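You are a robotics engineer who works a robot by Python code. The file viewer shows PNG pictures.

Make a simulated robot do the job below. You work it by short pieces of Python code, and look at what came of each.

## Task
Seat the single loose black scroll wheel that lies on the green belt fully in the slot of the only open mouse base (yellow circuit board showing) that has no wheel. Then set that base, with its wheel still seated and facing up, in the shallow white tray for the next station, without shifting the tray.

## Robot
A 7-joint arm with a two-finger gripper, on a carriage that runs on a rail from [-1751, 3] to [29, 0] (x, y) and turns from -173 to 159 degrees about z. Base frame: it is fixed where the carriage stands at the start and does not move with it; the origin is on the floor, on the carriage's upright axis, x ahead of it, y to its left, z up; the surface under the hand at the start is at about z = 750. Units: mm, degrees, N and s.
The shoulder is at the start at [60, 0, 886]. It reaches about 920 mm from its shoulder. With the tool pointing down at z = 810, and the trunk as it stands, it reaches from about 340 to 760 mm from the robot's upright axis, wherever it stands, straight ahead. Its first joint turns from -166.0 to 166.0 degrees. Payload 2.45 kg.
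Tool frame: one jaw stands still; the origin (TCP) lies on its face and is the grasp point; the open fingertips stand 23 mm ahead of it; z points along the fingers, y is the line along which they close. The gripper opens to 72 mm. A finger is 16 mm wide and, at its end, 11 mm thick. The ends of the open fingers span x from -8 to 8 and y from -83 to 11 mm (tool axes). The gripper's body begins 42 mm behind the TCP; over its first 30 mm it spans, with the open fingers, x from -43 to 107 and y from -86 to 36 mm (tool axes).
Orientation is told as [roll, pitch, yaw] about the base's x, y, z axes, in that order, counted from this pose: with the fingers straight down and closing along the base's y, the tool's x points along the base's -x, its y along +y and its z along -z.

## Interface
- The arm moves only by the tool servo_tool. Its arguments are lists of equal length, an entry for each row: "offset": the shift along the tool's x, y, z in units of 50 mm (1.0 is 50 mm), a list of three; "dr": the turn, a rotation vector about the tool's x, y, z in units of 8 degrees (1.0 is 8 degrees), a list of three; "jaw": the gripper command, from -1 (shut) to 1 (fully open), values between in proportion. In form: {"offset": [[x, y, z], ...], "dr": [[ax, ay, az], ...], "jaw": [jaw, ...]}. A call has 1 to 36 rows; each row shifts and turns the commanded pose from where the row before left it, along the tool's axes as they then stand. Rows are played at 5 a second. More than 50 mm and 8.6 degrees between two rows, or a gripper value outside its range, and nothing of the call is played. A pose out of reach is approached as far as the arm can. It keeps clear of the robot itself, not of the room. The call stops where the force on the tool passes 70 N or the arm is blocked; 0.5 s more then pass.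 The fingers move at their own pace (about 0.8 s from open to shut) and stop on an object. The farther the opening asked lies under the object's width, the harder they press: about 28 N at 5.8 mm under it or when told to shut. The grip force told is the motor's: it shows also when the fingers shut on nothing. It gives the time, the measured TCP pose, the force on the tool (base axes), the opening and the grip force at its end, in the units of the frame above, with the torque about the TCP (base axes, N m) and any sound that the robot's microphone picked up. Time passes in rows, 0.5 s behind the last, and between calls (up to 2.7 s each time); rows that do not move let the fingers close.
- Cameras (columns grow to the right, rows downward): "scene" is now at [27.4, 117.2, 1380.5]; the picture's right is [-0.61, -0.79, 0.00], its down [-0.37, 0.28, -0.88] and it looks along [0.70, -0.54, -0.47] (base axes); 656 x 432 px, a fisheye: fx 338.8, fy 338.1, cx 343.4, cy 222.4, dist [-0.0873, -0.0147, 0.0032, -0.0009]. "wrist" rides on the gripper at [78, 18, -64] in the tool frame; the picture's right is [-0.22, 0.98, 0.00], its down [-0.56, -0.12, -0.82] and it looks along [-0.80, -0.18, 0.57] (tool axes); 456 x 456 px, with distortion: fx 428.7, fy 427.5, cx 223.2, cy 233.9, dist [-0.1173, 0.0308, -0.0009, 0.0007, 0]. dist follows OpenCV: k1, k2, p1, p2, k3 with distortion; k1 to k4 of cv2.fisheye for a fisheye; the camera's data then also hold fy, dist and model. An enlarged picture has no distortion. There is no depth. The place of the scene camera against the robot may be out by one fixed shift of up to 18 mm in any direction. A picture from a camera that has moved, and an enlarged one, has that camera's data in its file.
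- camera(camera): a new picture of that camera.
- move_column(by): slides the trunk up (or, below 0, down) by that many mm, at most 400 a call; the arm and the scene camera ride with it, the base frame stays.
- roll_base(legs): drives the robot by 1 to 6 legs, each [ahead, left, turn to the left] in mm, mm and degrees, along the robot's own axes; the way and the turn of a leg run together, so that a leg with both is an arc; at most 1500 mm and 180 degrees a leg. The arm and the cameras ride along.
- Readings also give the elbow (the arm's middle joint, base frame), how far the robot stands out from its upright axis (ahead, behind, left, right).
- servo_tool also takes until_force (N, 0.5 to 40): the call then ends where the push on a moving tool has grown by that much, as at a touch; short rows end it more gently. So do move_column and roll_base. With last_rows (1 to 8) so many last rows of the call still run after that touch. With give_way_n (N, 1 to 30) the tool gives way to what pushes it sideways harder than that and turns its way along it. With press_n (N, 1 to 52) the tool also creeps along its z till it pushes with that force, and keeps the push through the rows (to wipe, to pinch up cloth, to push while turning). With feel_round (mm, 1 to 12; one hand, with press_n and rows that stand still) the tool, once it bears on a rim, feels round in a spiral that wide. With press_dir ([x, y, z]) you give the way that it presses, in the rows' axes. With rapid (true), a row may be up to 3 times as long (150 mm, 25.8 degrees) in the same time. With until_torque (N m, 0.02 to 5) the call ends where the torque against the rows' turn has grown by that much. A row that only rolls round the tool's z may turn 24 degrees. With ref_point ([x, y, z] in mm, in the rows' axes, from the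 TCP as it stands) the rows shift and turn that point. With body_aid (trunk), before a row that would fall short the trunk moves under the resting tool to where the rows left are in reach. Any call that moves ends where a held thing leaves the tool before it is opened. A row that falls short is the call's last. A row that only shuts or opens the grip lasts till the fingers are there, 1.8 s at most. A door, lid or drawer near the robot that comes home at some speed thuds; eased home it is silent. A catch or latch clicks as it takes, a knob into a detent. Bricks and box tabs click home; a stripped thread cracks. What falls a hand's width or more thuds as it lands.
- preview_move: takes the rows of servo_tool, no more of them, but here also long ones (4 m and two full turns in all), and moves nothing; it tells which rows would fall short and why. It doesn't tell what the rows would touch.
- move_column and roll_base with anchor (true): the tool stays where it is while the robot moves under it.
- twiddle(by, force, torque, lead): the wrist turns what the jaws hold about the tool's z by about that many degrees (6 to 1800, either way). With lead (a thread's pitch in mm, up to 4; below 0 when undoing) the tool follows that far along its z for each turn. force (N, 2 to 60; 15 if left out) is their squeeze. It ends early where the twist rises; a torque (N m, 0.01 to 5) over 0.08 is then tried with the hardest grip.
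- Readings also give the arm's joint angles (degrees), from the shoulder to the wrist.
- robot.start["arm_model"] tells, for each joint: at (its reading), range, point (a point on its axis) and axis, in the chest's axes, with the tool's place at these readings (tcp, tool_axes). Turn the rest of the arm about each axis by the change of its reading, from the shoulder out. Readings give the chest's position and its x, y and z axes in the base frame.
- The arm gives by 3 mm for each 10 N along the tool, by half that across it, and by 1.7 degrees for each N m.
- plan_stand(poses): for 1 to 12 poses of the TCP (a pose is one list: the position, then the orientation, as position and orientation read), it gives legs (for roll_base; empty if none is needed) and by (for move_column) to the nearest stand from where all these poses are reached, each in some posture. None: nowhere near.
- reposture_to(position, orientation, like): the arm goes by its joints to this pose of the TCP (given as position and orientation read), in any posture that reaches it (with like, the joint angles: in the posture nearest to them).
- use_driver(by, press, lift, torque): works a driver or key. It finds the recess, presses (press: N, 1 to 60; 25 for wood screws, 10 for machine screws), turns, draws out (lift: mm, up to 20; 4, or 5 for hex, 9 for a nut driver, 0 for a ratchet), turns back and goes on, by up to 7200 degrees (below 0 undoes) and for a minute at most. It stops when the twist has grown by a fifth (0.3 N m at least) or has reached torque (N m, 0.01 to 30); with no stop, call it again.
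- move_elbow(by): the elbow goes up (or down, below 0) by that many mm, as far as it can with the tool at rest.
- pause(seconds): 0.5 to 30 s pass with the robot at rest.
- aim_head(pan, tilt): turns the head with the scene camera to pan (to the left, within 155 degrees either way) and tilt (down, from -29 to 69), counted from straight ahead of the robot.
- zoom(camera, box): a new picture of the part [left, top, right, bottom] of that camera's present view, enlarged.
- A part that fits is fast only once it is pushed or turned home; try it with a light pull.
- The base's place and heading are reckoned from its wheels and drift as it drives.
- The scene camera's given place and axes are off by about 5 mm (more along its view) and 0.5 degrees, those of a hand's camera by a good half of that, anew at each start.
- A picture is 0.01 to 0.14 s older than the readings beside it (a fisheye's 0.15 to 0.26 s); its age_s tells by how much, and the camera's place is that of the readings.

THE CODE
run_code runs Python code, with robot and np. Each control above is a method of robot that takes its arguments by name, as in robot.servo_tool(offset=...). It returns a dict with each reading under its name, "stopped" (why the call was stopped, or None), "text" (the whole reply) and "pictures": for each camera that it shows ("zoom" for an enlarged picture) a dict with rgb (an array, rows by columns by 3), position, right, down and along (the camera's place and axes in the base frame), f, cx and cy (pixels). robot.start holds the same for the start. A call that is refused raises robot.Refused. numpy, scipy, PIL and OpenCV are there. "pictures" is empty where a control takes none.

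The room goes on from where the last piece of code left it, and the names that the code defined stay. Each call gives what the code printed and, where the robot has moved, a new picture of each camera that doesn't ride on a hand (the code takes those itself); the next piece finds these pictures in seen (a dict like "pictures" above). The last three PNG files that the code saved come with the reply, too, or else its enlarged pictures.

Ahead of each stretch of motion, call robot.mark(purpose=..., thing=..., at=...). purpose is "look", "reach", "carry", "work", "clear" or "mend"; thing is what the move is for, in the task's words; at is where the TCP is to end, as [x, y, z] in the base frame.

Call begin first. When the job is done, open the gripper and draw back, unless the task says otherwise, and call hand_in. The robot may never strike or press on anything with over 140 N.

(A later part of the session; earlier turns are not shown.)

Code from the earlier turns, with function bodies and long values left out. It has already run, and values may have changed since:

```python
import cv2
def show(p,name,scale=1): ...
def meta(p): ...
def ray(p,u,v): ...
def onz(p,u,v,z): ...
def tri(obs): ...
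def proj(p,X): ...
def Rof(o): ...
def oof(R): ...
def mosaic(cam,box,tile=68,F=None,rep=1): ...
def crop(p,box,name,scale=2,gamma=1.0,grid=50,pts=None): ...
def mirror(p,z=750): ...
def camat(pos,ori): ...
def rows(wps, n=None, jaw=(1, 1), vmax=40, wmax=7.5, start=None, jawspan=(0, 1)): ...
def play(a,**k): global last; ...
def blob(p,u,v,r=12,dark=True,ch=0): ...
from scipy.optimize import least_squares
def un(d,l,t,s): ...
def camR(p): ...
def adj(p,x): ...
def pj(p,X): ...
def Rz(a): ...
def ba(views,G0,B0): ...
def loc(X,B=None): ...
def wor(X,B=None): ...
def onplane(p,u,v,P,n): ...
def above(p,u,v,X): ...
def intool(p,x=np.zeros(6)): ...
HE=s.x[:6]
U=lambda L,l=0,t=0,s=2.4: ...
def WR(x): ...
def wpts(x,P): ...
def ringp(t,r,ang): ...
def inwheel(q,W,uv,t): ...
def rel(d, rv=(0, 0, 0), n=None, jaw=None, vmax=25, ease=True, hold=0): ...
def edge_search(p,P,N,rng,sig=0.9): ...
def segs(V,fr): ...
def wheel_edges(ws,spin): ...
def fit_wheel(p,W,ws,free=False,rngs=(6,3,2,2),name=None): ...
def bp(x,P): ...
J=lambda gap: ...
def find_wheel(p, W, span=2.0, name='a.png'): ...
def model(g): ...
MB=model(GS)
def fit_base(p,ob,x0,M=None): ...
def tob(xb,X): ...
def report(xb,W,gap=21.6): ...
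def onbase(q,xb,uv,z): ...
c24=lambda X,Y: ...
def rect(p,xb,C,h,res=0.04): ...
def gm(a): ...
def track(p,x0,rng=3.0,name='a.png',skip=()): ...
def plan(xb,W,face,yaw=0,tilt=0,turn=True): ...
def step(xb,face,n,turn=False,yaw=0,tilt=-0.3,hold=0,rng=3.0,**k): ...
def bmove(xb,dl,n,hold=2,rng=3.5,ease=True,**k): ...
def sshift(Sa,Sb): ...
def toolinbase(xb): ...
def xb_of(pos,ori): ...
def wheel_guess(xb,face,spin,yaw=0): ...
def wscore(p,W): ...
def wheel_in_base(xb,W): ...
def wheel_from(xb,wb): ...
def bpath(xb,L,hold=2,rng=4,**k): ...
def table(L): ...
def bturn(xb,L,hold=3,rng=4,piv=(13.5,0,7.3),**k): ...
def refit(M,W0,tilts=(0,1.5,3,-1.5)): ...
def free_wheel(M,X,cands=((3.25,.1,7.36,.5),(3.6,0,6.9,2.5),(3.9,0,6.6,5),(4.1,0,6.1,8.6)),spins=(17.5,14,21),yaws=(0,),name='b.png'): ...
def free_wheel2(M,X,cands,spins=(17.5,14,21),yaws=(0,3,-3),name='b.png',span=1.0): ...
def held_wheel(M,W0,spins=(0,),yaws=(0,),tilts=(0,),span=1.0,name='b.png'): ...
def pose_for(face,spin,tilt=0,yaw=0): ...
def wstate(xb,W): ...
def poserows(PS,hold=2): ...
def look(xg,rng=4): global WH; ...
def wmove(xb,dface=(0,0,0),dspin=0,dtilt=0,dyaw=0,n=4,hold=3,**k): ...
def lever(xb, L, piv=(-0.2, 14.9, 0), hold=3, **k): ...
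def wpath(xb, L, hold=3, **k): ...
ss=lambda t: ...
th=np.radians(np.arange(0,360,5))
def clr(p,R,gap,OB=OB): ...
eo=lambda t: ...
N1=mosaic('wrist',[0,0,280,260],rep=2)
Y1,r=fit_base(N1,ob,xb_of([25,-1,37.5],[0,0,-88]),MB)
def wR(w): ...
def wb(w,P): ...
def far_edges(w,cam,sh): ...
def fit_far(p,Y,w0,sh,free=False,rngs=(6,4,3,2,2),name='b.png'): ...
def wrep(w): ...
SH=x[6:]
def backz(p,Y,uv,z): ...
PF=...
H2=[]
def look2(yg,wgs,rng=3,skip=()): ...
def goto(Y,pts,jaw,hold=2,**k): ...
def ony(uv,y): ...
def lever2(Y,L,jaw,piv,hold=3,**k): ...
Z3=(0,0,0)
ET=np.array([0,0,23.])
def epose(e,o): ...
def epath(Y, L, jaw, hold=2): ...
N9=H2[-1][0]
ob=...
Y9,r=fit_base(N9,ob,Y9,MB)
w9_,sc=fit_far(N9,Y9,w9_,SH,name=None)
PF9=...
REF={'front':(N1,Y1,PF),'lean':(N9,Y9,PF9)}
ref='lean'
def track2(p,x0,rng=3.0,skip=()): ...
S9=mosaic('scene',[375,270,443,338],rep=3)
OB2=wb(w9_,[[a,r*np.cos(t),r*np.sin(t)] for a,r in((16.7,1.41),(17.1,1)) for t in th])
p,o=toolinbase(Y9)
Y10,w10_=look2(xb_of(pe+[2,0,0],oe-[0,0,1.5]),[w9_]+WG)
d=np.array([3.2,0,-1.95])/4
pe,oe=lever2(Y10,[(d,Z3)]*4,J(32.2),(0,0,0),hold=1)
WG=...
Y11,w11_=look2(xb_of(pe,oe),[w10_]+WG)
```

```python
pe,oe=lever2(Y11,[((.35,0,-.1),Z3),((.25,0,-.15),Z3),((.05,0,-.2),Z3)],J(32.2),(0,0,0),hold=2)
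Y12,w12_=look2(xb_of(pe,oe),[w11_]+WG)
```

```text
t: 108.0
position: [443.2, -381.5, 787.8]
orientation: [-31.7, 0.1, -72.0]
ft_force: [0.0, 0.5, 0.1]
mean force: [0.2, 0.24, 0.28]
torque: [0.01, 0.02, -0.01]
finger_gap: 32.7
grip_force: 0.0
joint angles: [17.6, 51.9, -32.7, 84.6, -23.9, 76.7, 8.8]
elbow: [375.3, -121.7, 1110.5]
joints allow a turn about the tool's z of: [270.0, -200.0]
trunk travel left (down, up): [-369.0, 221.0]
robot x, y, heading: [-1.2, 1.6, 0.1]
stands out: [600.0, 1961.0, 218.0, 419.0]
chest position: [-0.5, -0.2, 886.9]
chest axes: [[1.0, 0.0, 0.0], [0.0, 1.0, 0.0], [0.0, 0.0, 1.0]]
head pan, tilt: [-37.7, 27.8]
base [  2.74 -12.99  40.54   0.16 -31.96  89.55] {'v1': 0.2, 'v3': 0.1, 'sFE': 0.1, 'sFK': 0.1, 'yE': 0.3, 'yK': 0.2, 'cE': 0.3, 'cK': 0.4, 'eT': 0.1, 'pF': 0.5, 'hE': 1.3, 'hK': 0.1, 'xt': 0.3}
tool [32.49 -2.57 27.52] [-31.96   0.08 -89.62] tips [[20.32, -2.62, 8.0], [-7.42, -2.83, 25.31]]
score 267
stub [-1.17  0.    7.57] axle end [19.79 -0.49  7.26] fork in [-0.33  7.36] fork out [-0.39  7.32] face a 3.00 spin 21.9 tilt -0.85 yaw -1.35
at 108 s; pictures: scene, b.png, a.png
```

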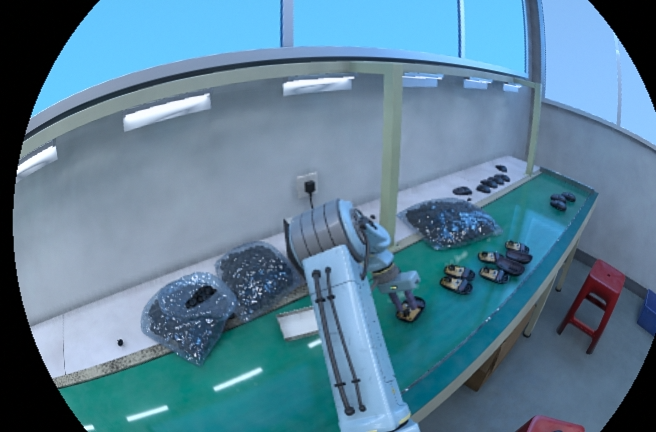

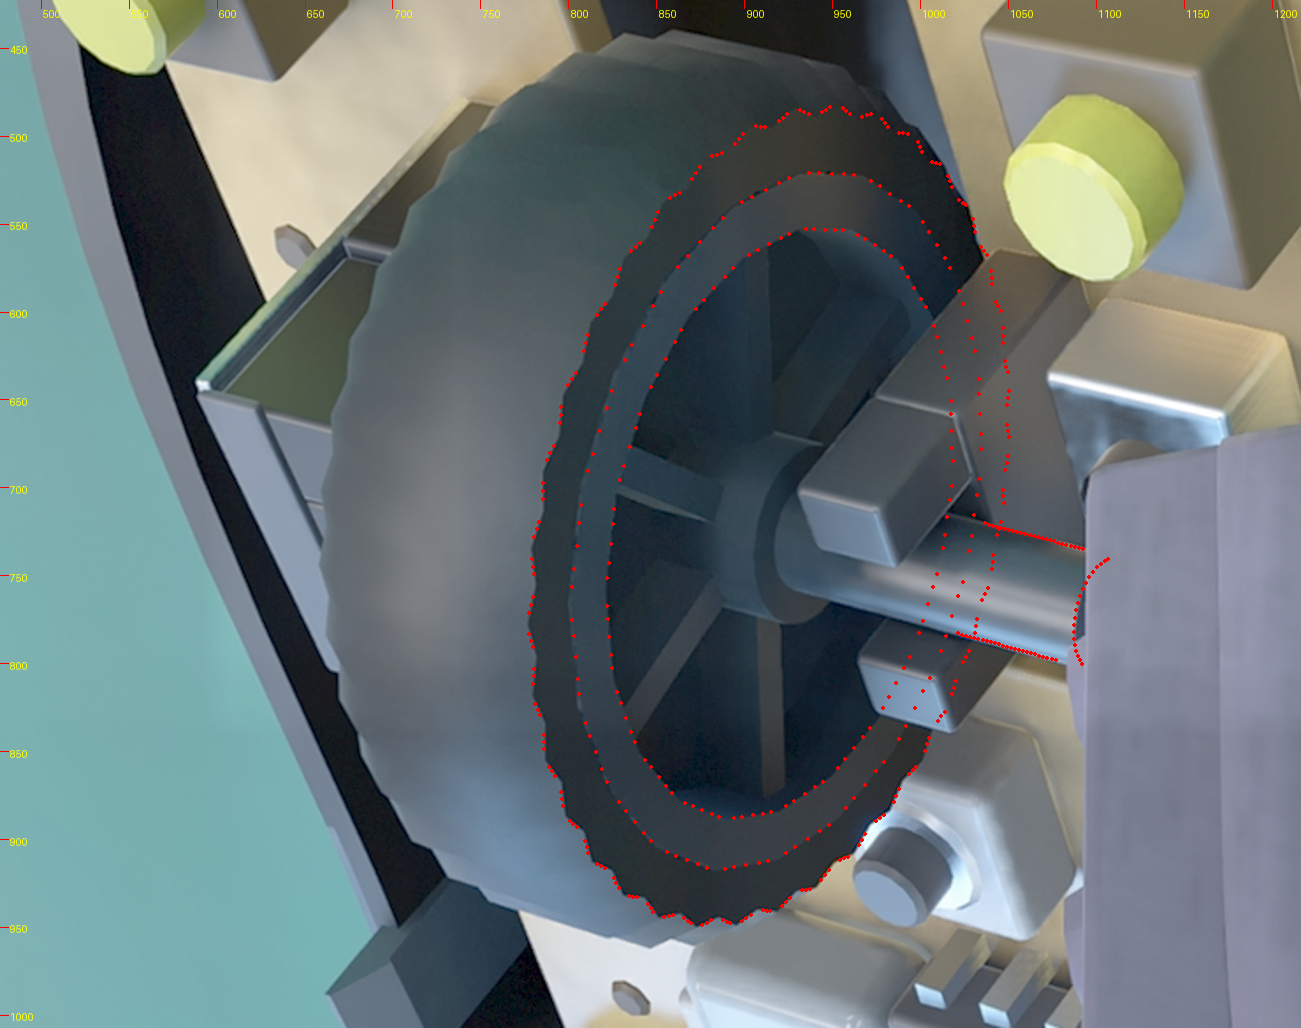

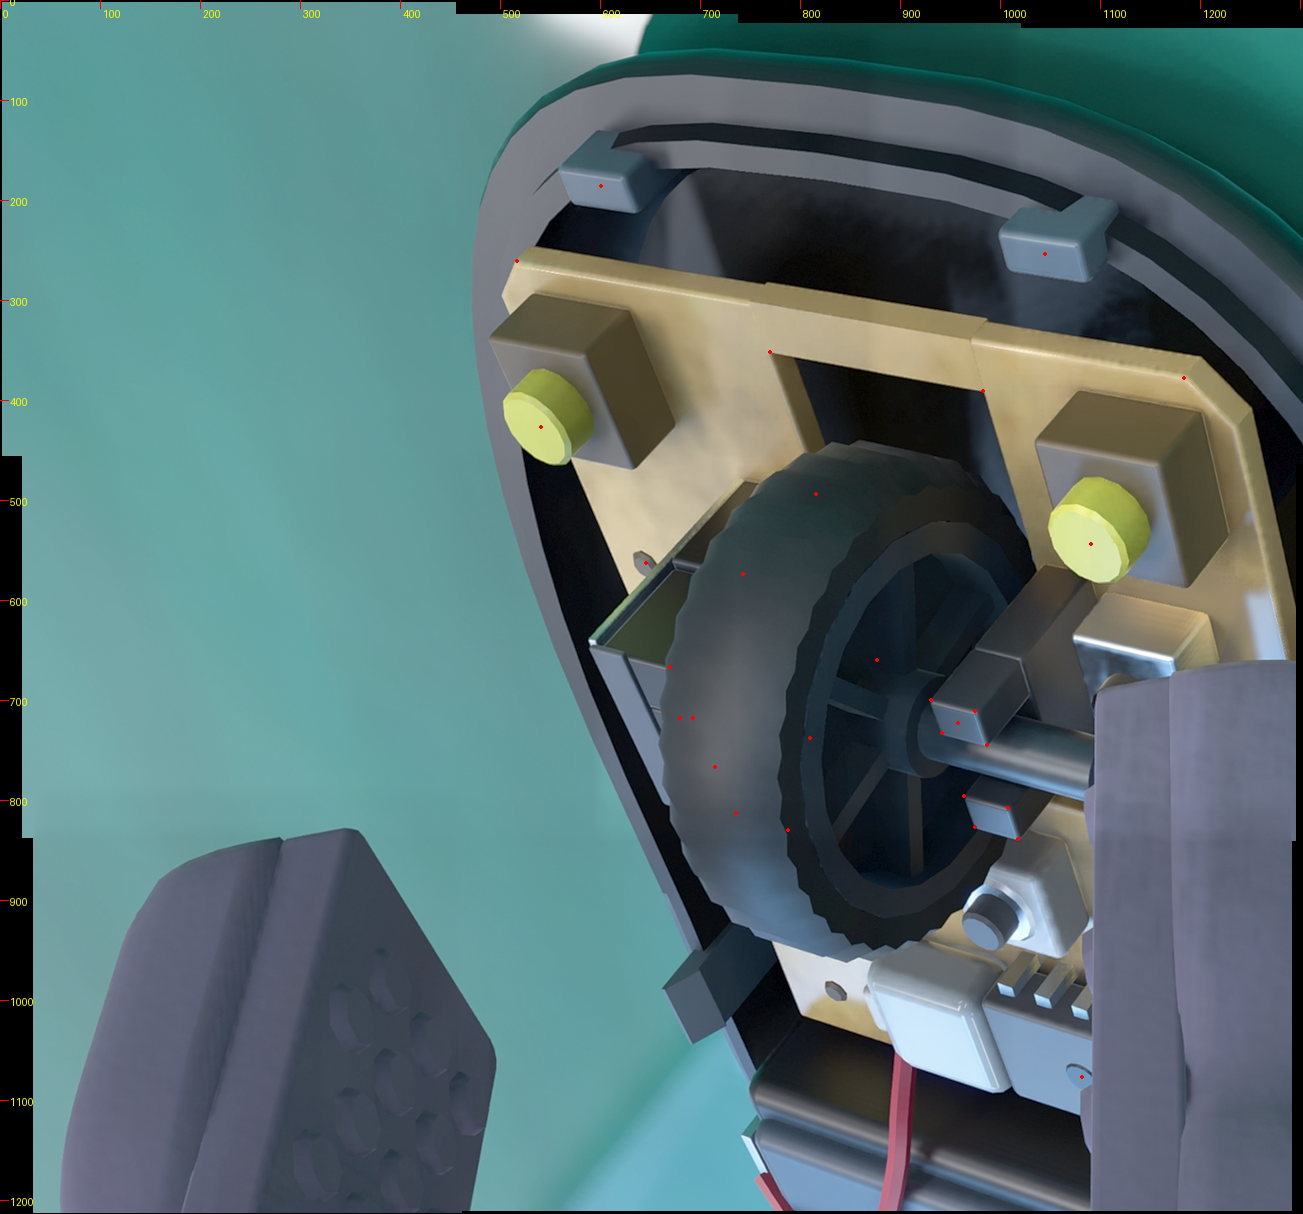

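```python
robot.mark(purpose='work',thing='scroll wheel pressed home in the slot of the mouse base',at=[431.5,-384.3,788.0])
e0=tob(Y12,ET)[0];o0=toolinbase(Y12)[1];n=7;L=[]
for i in range(1,n+1):
    u=ss(i/n)*.6+.4*i/n;L.append((e0+np.array([-.3,.5,-1.25-.75])*u,o0+np.array([16.5,0,-.6])*u))
A,PS=epath(Y12,L,J(32.2),1);play(A)
ref='lean';Y13,w13_=look2(xb_of(PS[-1][0]+[.3,0,.75],L[-1][1]),[w12_]+WG)
```

```text
t: 109.8
position: [438.5, -381.5, 787.8]
orientation: [-15.6, 0.0, -72.3]
ft_force: [0.3, 0.7, -0.4]
torque: [0.01, 0.0, -0.04]
finger_gap: 32.7
grip_force: 0.0
joint angles: [24.1, 45.2, -26.4, 91.4, -11.6, 63.6, 7.0]
elbow: [339.5, -143.3, 1148.9]
joints allow a turn about the tool's z of: [270.0, -210.0]
trunk travel left (down, up): [-369.0, 221.0]
robot x, y, heading: [-1.2, 1.6, 0.1]
stands out: [551.0, 1962.0, 218.0, 428.0]
chest position: [-0.5, -0.2, 886.9]
chest axes: [[1.0, 0.0, 0.0], [0.0, 1.0, 0.0], [0.0, 0.0, 1.0]]
head pan, tilt: [-37.7, 27.8]
base [  1.2  -19.61  34.43  -0.18 -15.96  90.54] {'v1': 0.1, 'v3': 0.3, 'sFE': 0.5, 'sFK': 0.9, 'yE': 2.3, 'yK': 2.5, 'cE': 0.8, 'eT': 1.9, 'pF': 0.8, 'hE': 1.8, 'hK': 0.1, 'xt': 2.4}
tool [28.31 -1.47 27.71] [-15.96   0.04 -90.51] tips [[21.98, -1.4, 5.59], [-9.45, -1.13, 14.59]]
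score 288
stub [0.01 0.   5.6 ] axle end [20.75 -0.28  8.64] fork in [-0.17  7.5 ] fork out [-0.2   7.85] face a 4.13 spin 21.3 tilt 8.33 yaw -0.76
at 110 s; pictures: scene, b.png, a.png
```

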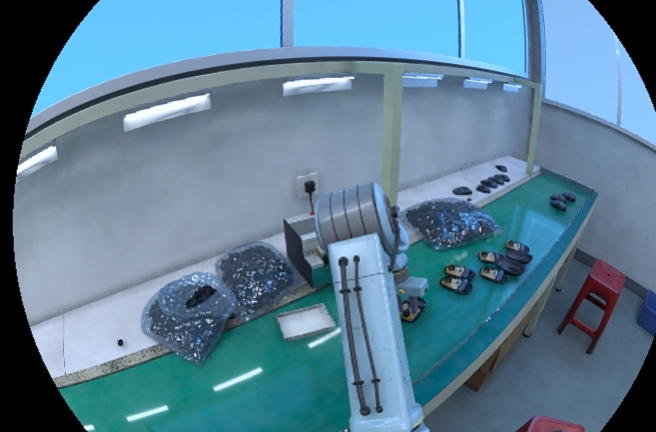

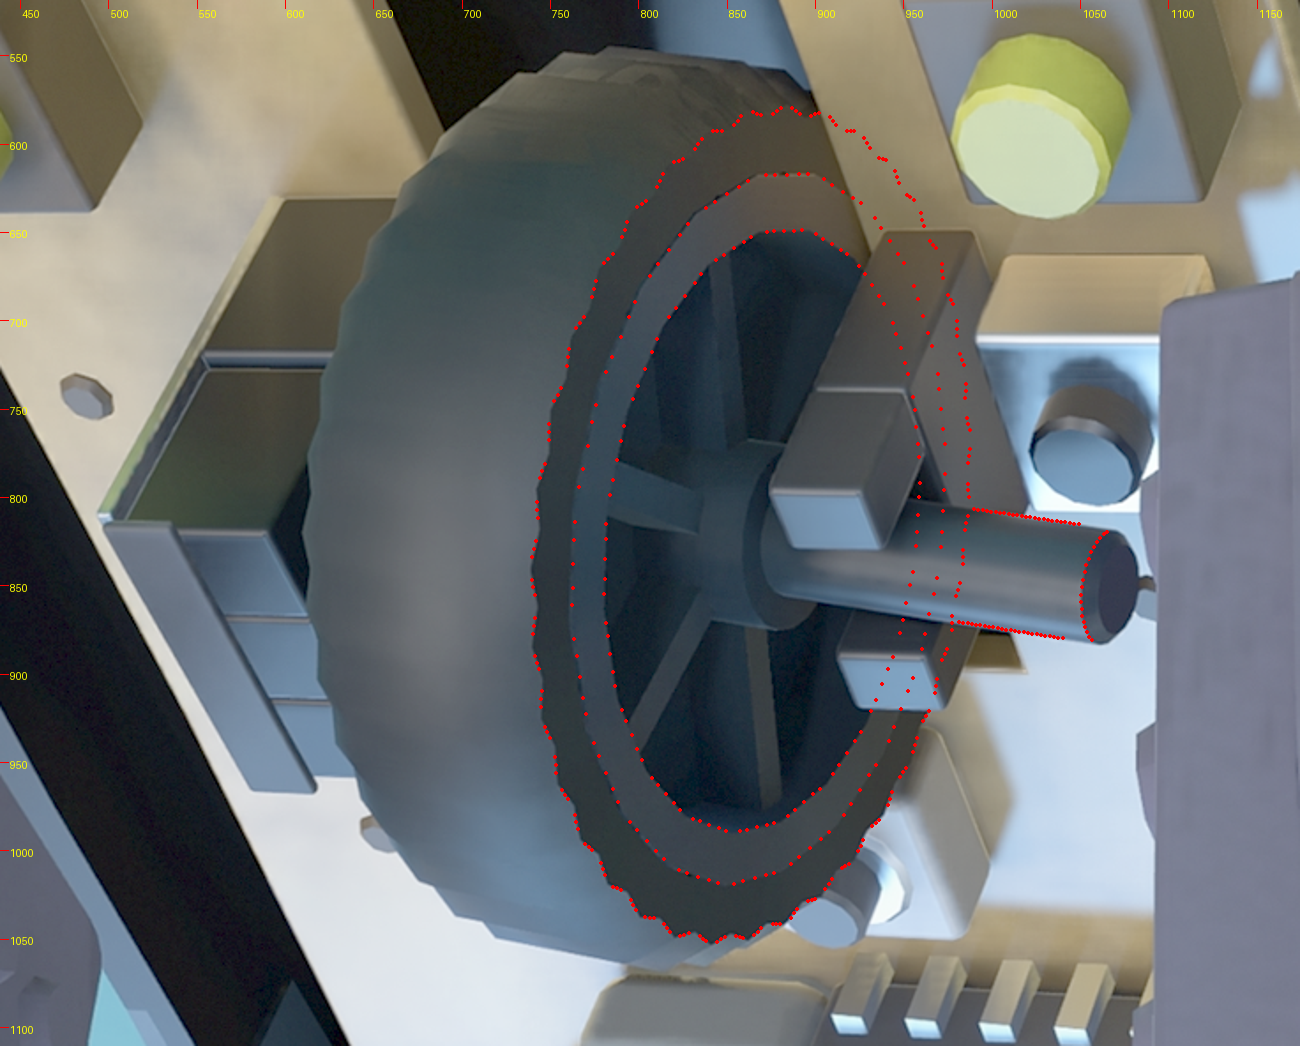

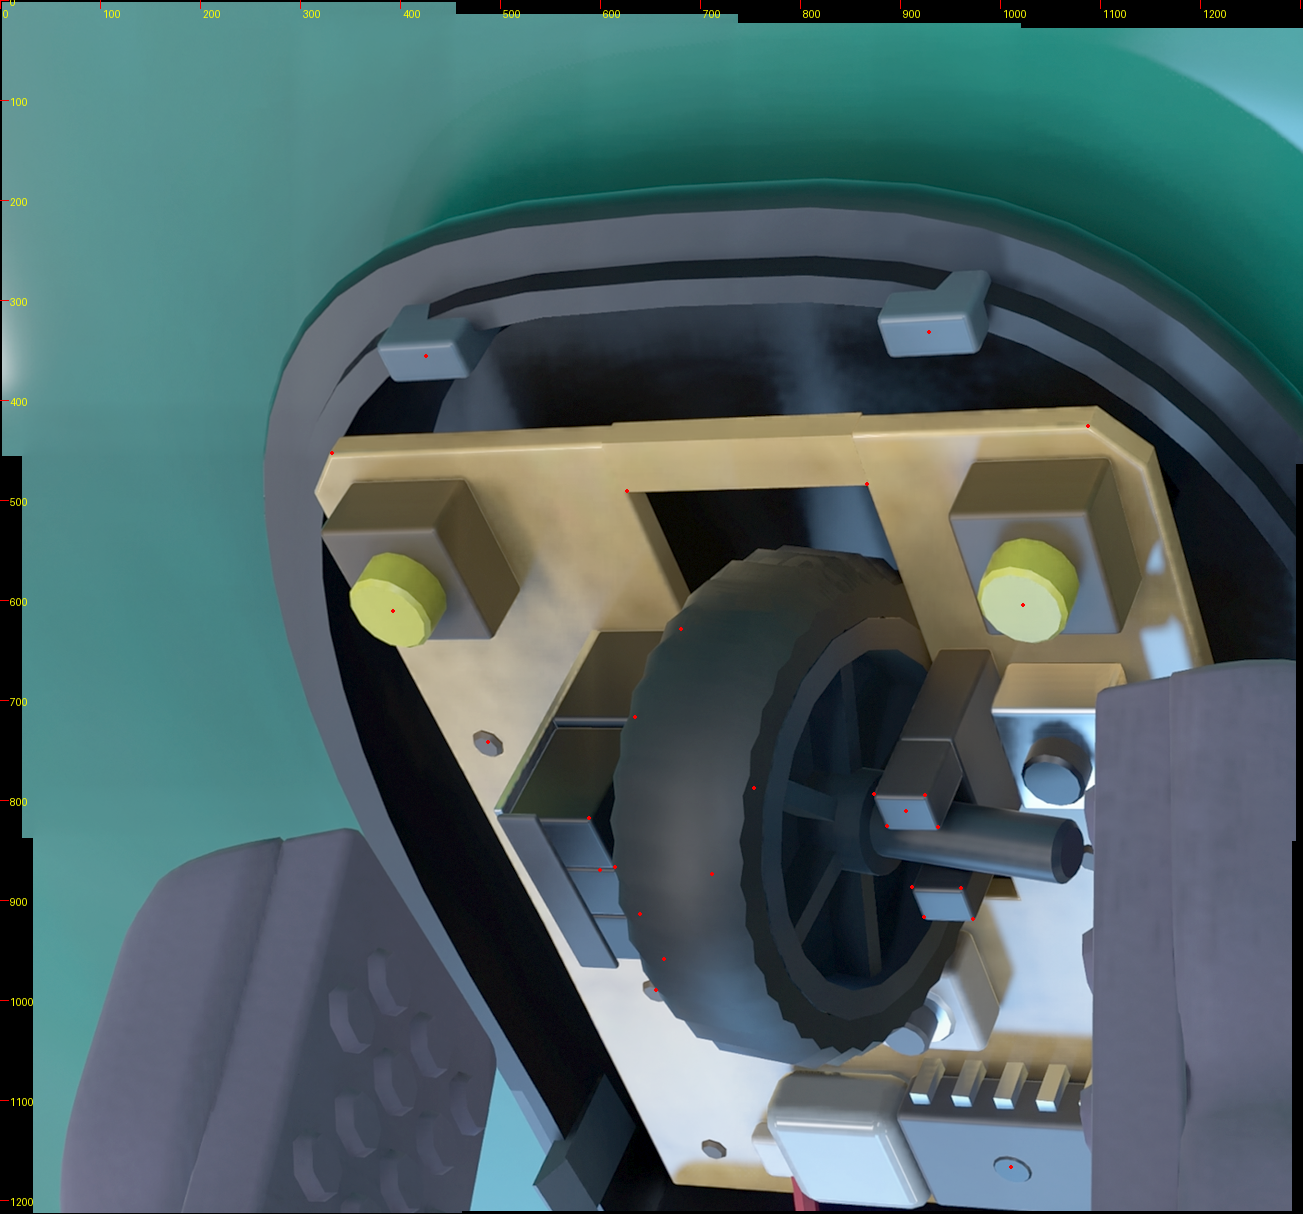

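```python
robot.mark(purpose='mend',thing='scroll wheel leaning in the slot',at=[445,-380,790.9])
e0=tob(Y13,ET)[0];o0=toolinbase(Y13)[1];n=6;L=[]
for i in range(1,n+1):
    u=ss(i/n);L.append((e0+np.array([.2,0,5.4])*ss(i/n*1.15),o0+np.array([-14.5,0,1.5])*u))
A,PS=epath(Y13,L,J(32.2),1);play(A)
Y14,w14_=look2(xb_of(PS[-1][0],L[-1][1]),[w13_,w9_]);print(L[-1])
```

```text
t: 111.4
position: [442.7, -380.7, 791.5]
orientation: [-30.1, 0.0, -71.0]
ft_force: [-0.4, 0.9, -0.1]
torque: [0.0, -0.01, 0.0]
finger_gap: 32.7
grip_force: 0.0
joint angles: [17.8, 50.4, -32.1, 86.2, -23.0, 74.5, 8.6]
elbow: [369.9, -121.3, 1120.7]
joints allow a turn about the tool's z of: [270.0, -200.0]
trunk travel left (down, up): [-369.0, 221.0]
robot x, y, heading: [-1.2, 1.6, 0.1]
stands out: [595.0, 1962.0, 218.0, 417.0]
chest position: [-0.4, -0.2, 886.9]
chest axes: [[1.0, 0.0, -0.0001], [0.0, 1.0, 0.0], [0.0001, 0.0, 1.0]]
head pan, tilt: [-37.7, 27.8]
base [  1.18 -12.33  43.07   0.68 -30.18  88.73] {'v1': 0.0, 'v3': 0.1, 'sFE': 0.4, 'sFK': 0.3, 'yE': 0.5, 'yK': 0.9, 'cE': 0.3, 'cK': 0.8, 'eT': 0.4, 'pF': 0.4, 'hE': 0.6, 'hK': 0.3, 'xt': 0.5}
tool [32.33 -0.54 31.03] [-30.18  -0.04 -88.91] tips [[20.77, -0.77, 11.15], [-7.5, -1.3, 27.59]]
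score 274
stub [-0.05 -0.06  5.47] axle end [20.69 -0.35  8.52] fork in [-0.24  7.38] fork out [-0.27  7.74] face a 4.07 spin 21.2 tilt 8.35 yaw -0.78
(array([22.18, -1.4 , 10.99]), array([-30.46,   0.04, -89.01]))
at 111 s; pictures: scene, b.png, a.png
```

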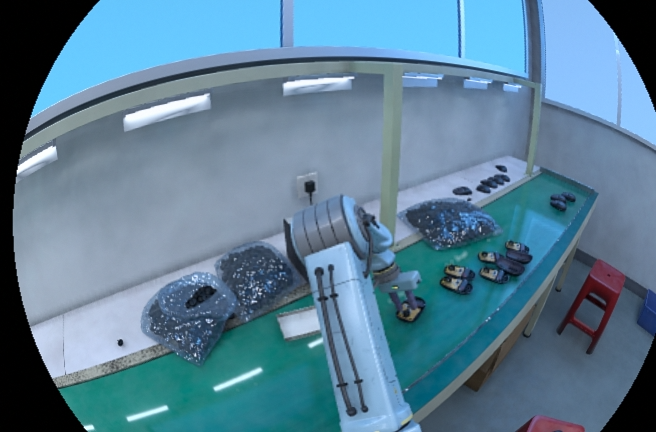

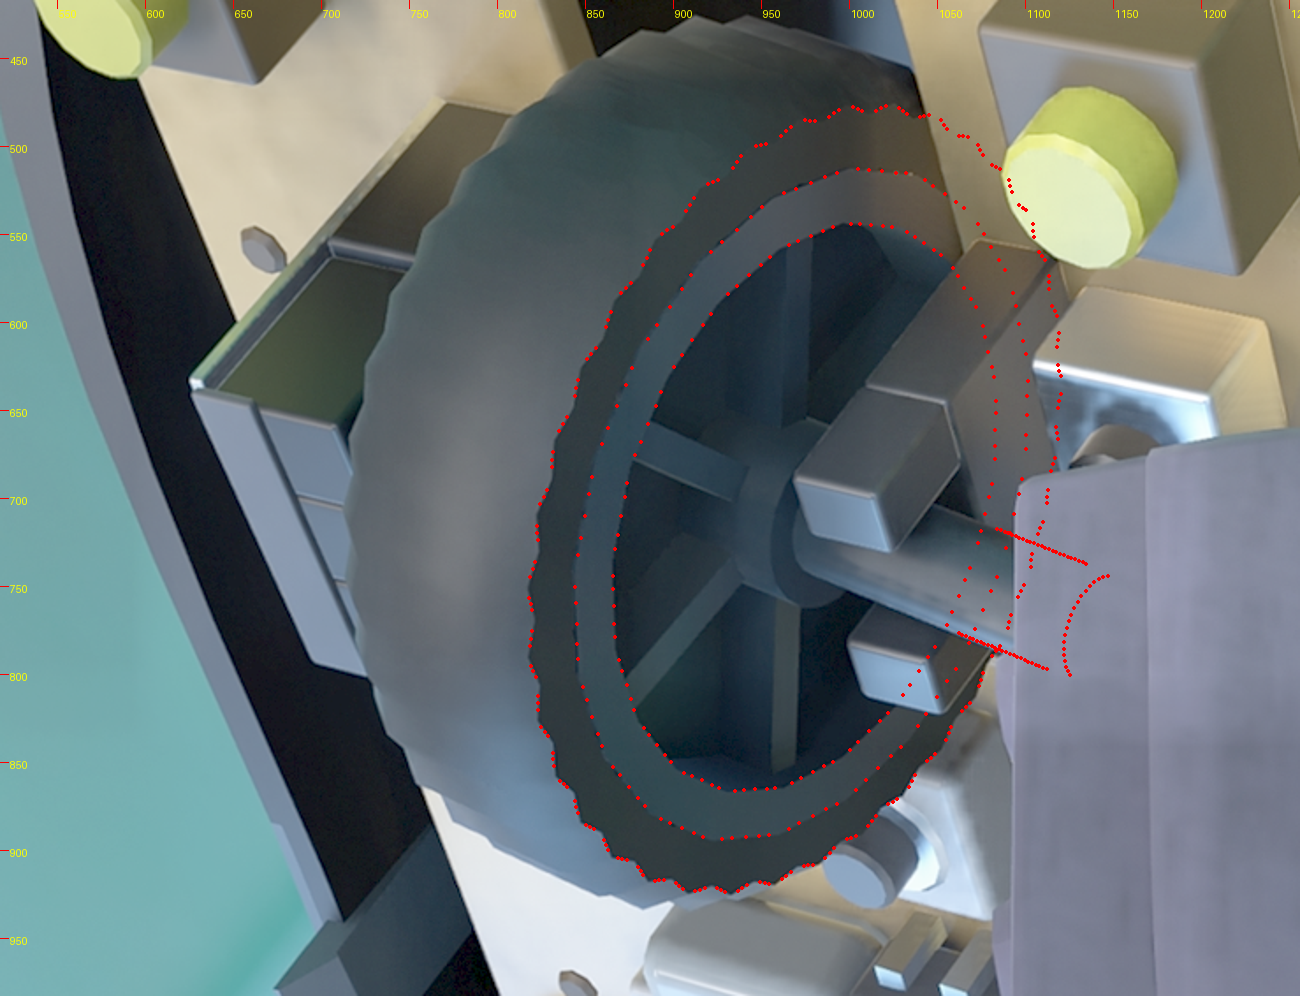

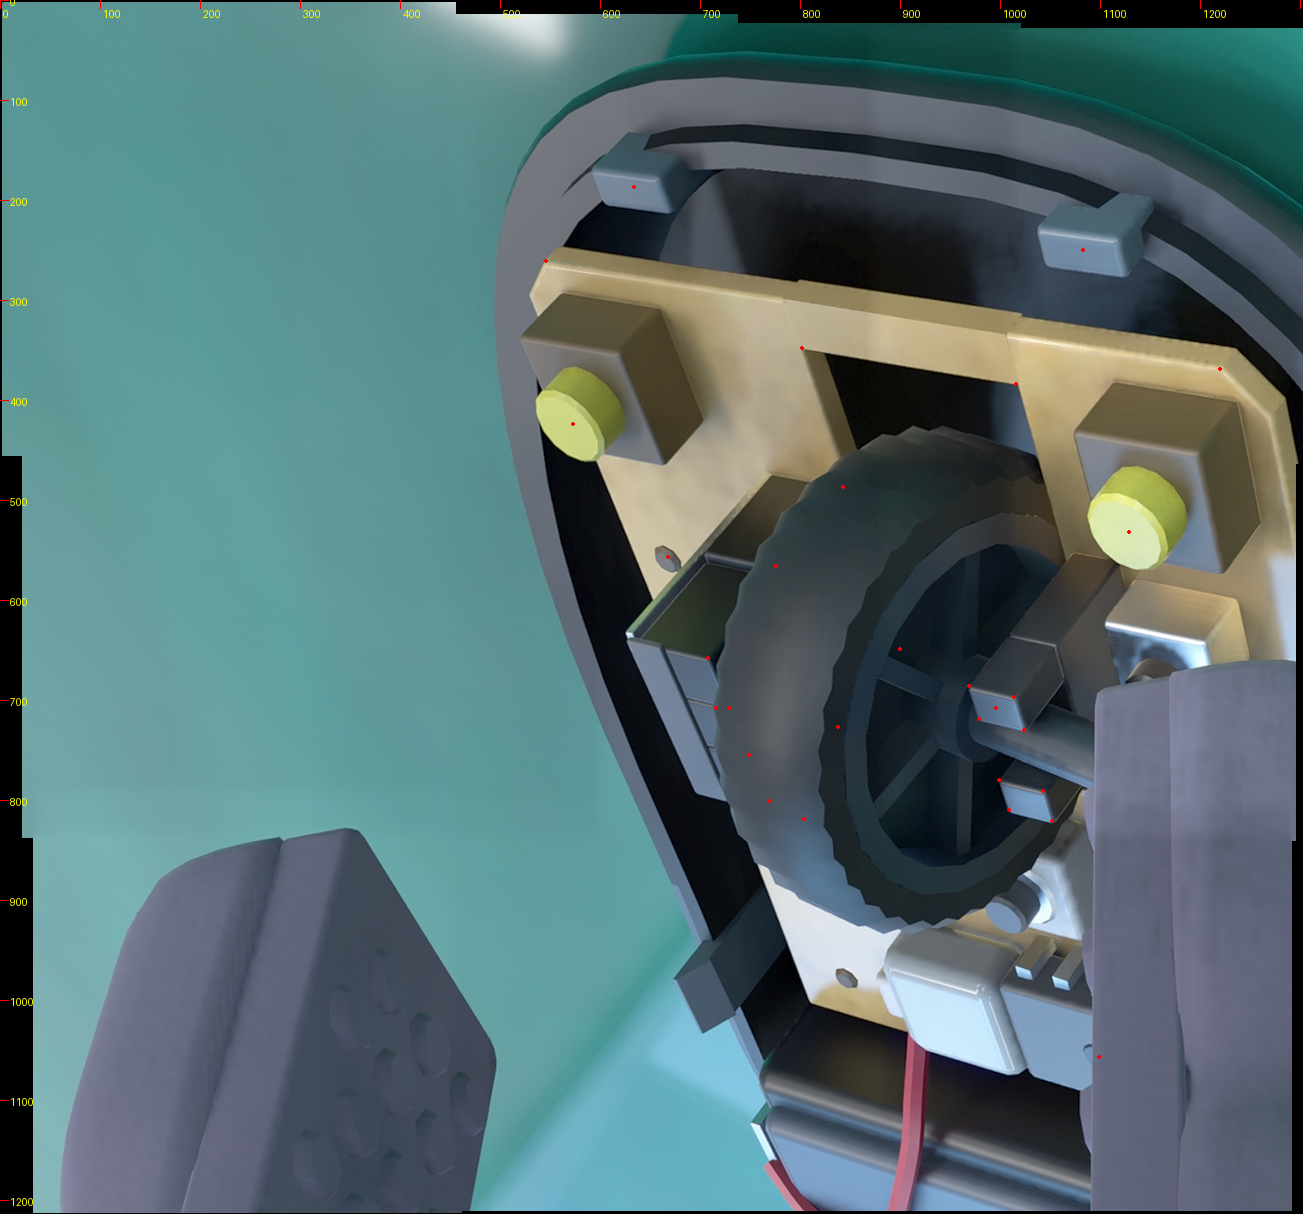

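```python
robot.mark(purpose='work',thing='scroll wheel pressed home in the slot of the mouse base',at=[439,-381.8,790.2])
pe,oe=lever2(Y14,[((-.9,0,-.1),Z3),((-.8,0,-.3),Z3)]+[((-.75,.08,-.3),Z3)]*3,J(32.2),(0,0,0),hold=1)
Y15,w15_=look2(xb_of(pe+[.8,0,0],oe-[0,0,.5]),[w14_]+WG)
```

```text
t: 112.7
position: [442.0, -380.1, 790.1]
orientation: [-29.9, 0.0, -71.0]
ft_force: [0.9, 1.0, -0.6]
torque: [-0.01, 0.0, 0.0]
finger_gap: 32.7
grip_force: 0.0
joint angles: [18.0, 50.4, -32.1, 86.4, -22.9, 74.1, 8.6]
elbow: [374.1, -122.3, 1120.0]
joints allow a turn about the tool's z of: [270.0, -200.0]
trunk travel left (down, up): [-369.0, 221.0]
robot x, y, heading: [-1.2, 1.6, 0.1]
stands out: [592.0, 1962.0, 219.0, 419.0]
chest position: [-0.5, -0.2, 886.9]
chest axes: [[1.0, 0.0, 0.0], [0.0, 1.0, 0.0], [0.0, 0.0, 1.0]]
head pan, tilt: [-37.7, 27.8]
base [  1.81 -11.48  41.74   0.26 -30.19  89.59] {'v1': 0.1, 'v3': 0.1, 'sFE': 0.5, 'sFK': 0.1, 'yE': 0.4, 'yK': 0.8, 'cE': 0.4, 'cK': 0.7, 'eT': 0.3, 'pF': 0.5, 'hE': 0.3, 'hK': 0.2, 'xt': 0.6}
tool [30.93 -1.59 30.31] [-30.19  -0.05 -89.65] tips [[19.36, -1.68, 10.43], [-8.9, -1.84, 26.87]]
score 259
stub [-0.04 -0.    5.82] axle end [20.78 -0.38  8.31] fork in [-0.24  7.37] fork out [-0.28  7.67] face a 4.10 spin 20.9 tilt 6.82 yaw -1.04
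at 113 s; pictures: scene, b.png, a.png
```

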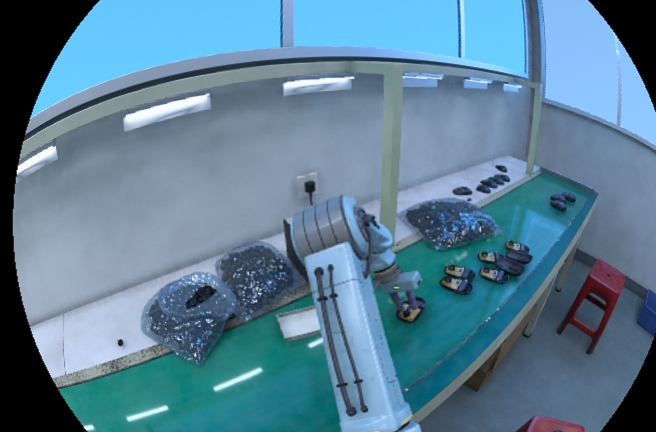

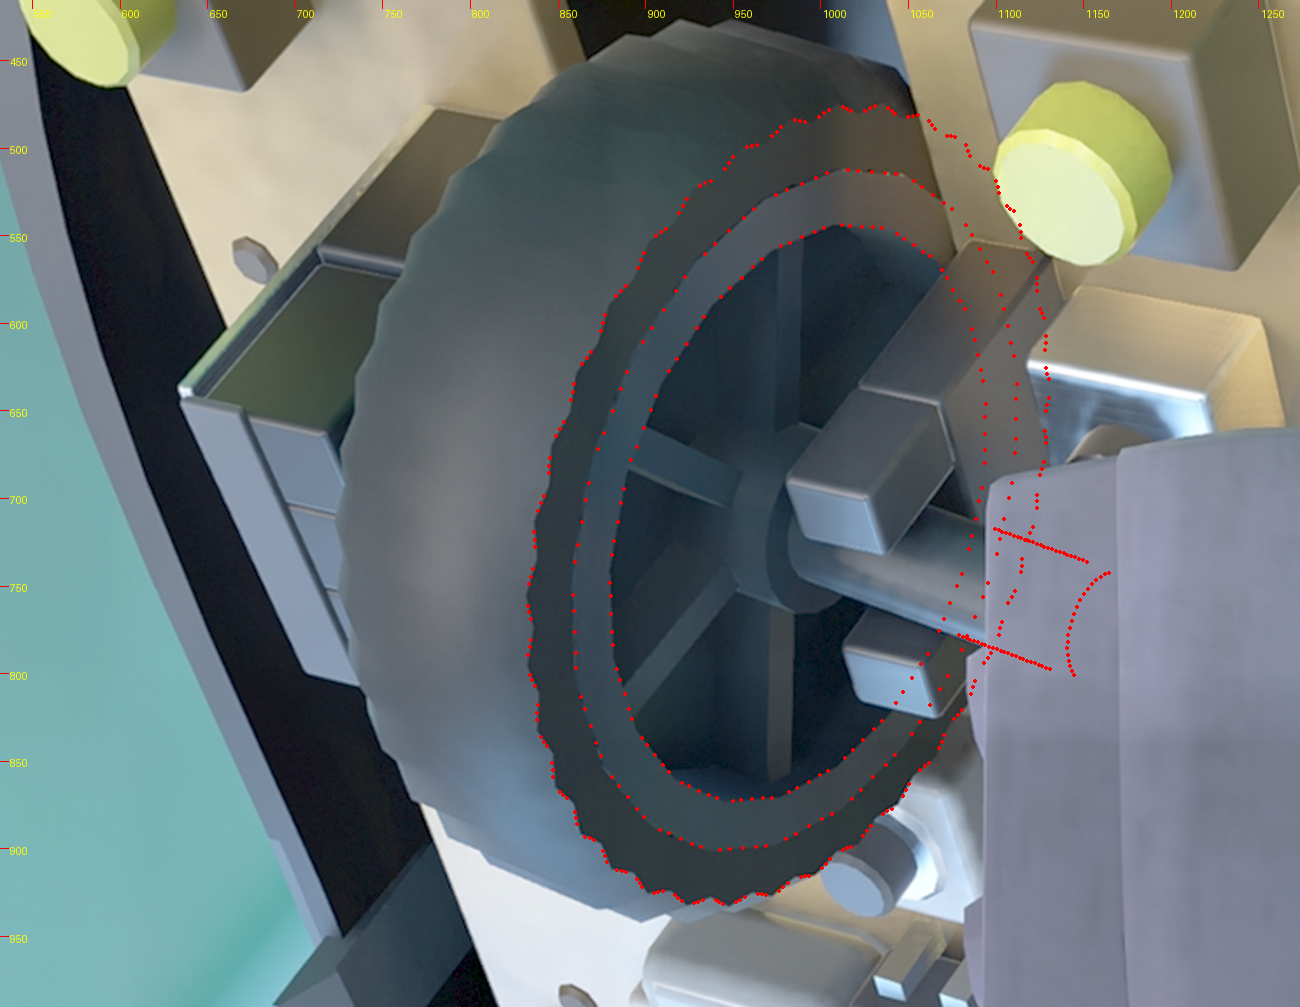

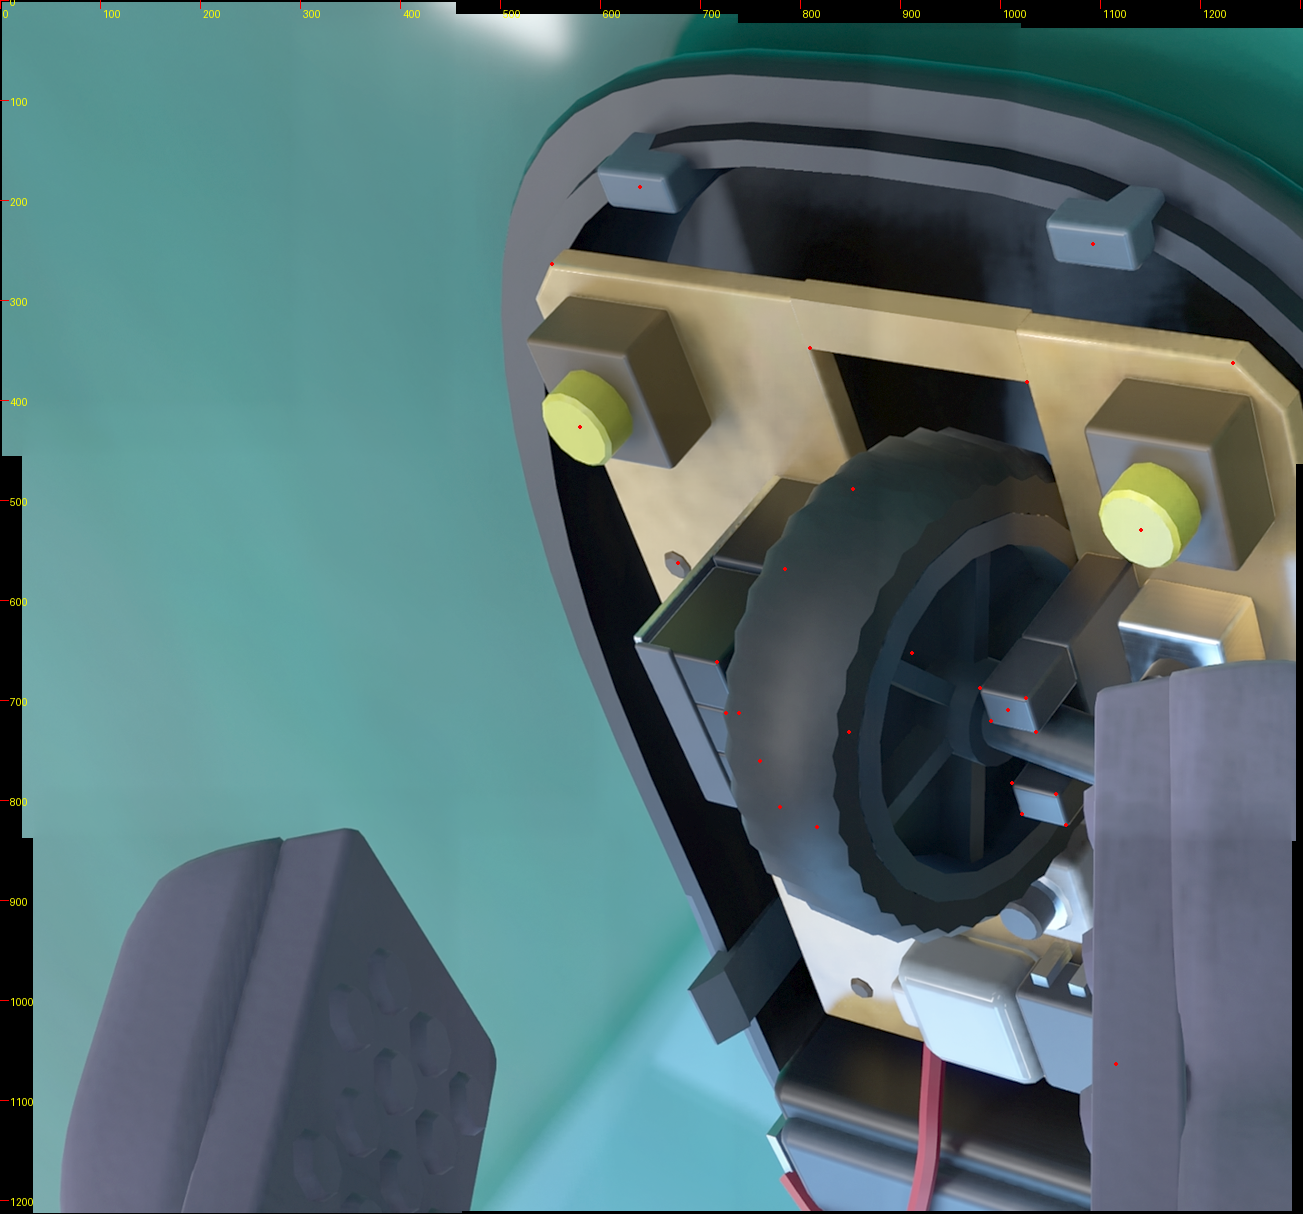

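```python
pe,oe=lever2(Y15,[((-.4,.05,-.4),Z3),((-.6,.1,-.35),Z3),((-.7,.1,-.2),Z3)],J(32.2),(0,0,0),hold=1)
Y16,w16_=look2(xb_of(pe+[.3,0,0],oe),[w15_]+WG)
```

```text
t: 113.6
position: [438.6, -381.9, 789.9]
orientation: [-29.9, 0.0, -71.0]
ft_force: [1.9, 1.0, 1.4]
torque: [0.01, 0.01, 0.0]
finger_gap: 32.7
grip_force: 0.1
joint angles: [18.0, 50.3, -32.1, 86.8, -22.8, 73.6, 8.7]
elbow: [370.3, -121.8, 1120.5]
joints allow a turn about the tool's z of: [270.0, -200.0]
trunk travel left (down, up): [-369.0, 221.0]
robot x, y, heading: [-1.2, 1.6, 0.1]
stands out: [590.0, 1962.0, 219.0, 419.0]
chest position: [-0.5, -0.1, 887.0]
chest axes: [[1.0, 0.0, 0.0], [0.0, 1.0, -0.0001], [0.0, 0.0001, 1.0]]
head pan, tilt: [-37.7, 27.8]
base [  1.44 -11.26  40.33  -0.01 -30.17  90.14] {'v1': 0.1, 'v3': 0.2, 'sFE': 0.4, 'sFK': 0.1, 'yE': 0.2, 'yK': 0.6, 'cE': 0.4, 'cK': 0.5, 'eT': 0.3, 'pF': 0.6, 'hE': 0.3, 'hK': 0.1, 'xt': 0.7}
tool [30.   -1.48 29.21] [-30.17  -0.06 -90.12] tips [[18.44, -1.47, 9.33], [-9.83, -1.39, 25.76]]
score 252
stub [-0.82 -0.08  7.98] axle end [20.13 -0.28  7.11] fork in [-0.21  7.41] fork out [-0.23  7.3 ] face a 3.34 spin 18.6 tilt -2.39 yaw -0.53
at 114 s; pictures: scene, b.png, a.png
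```

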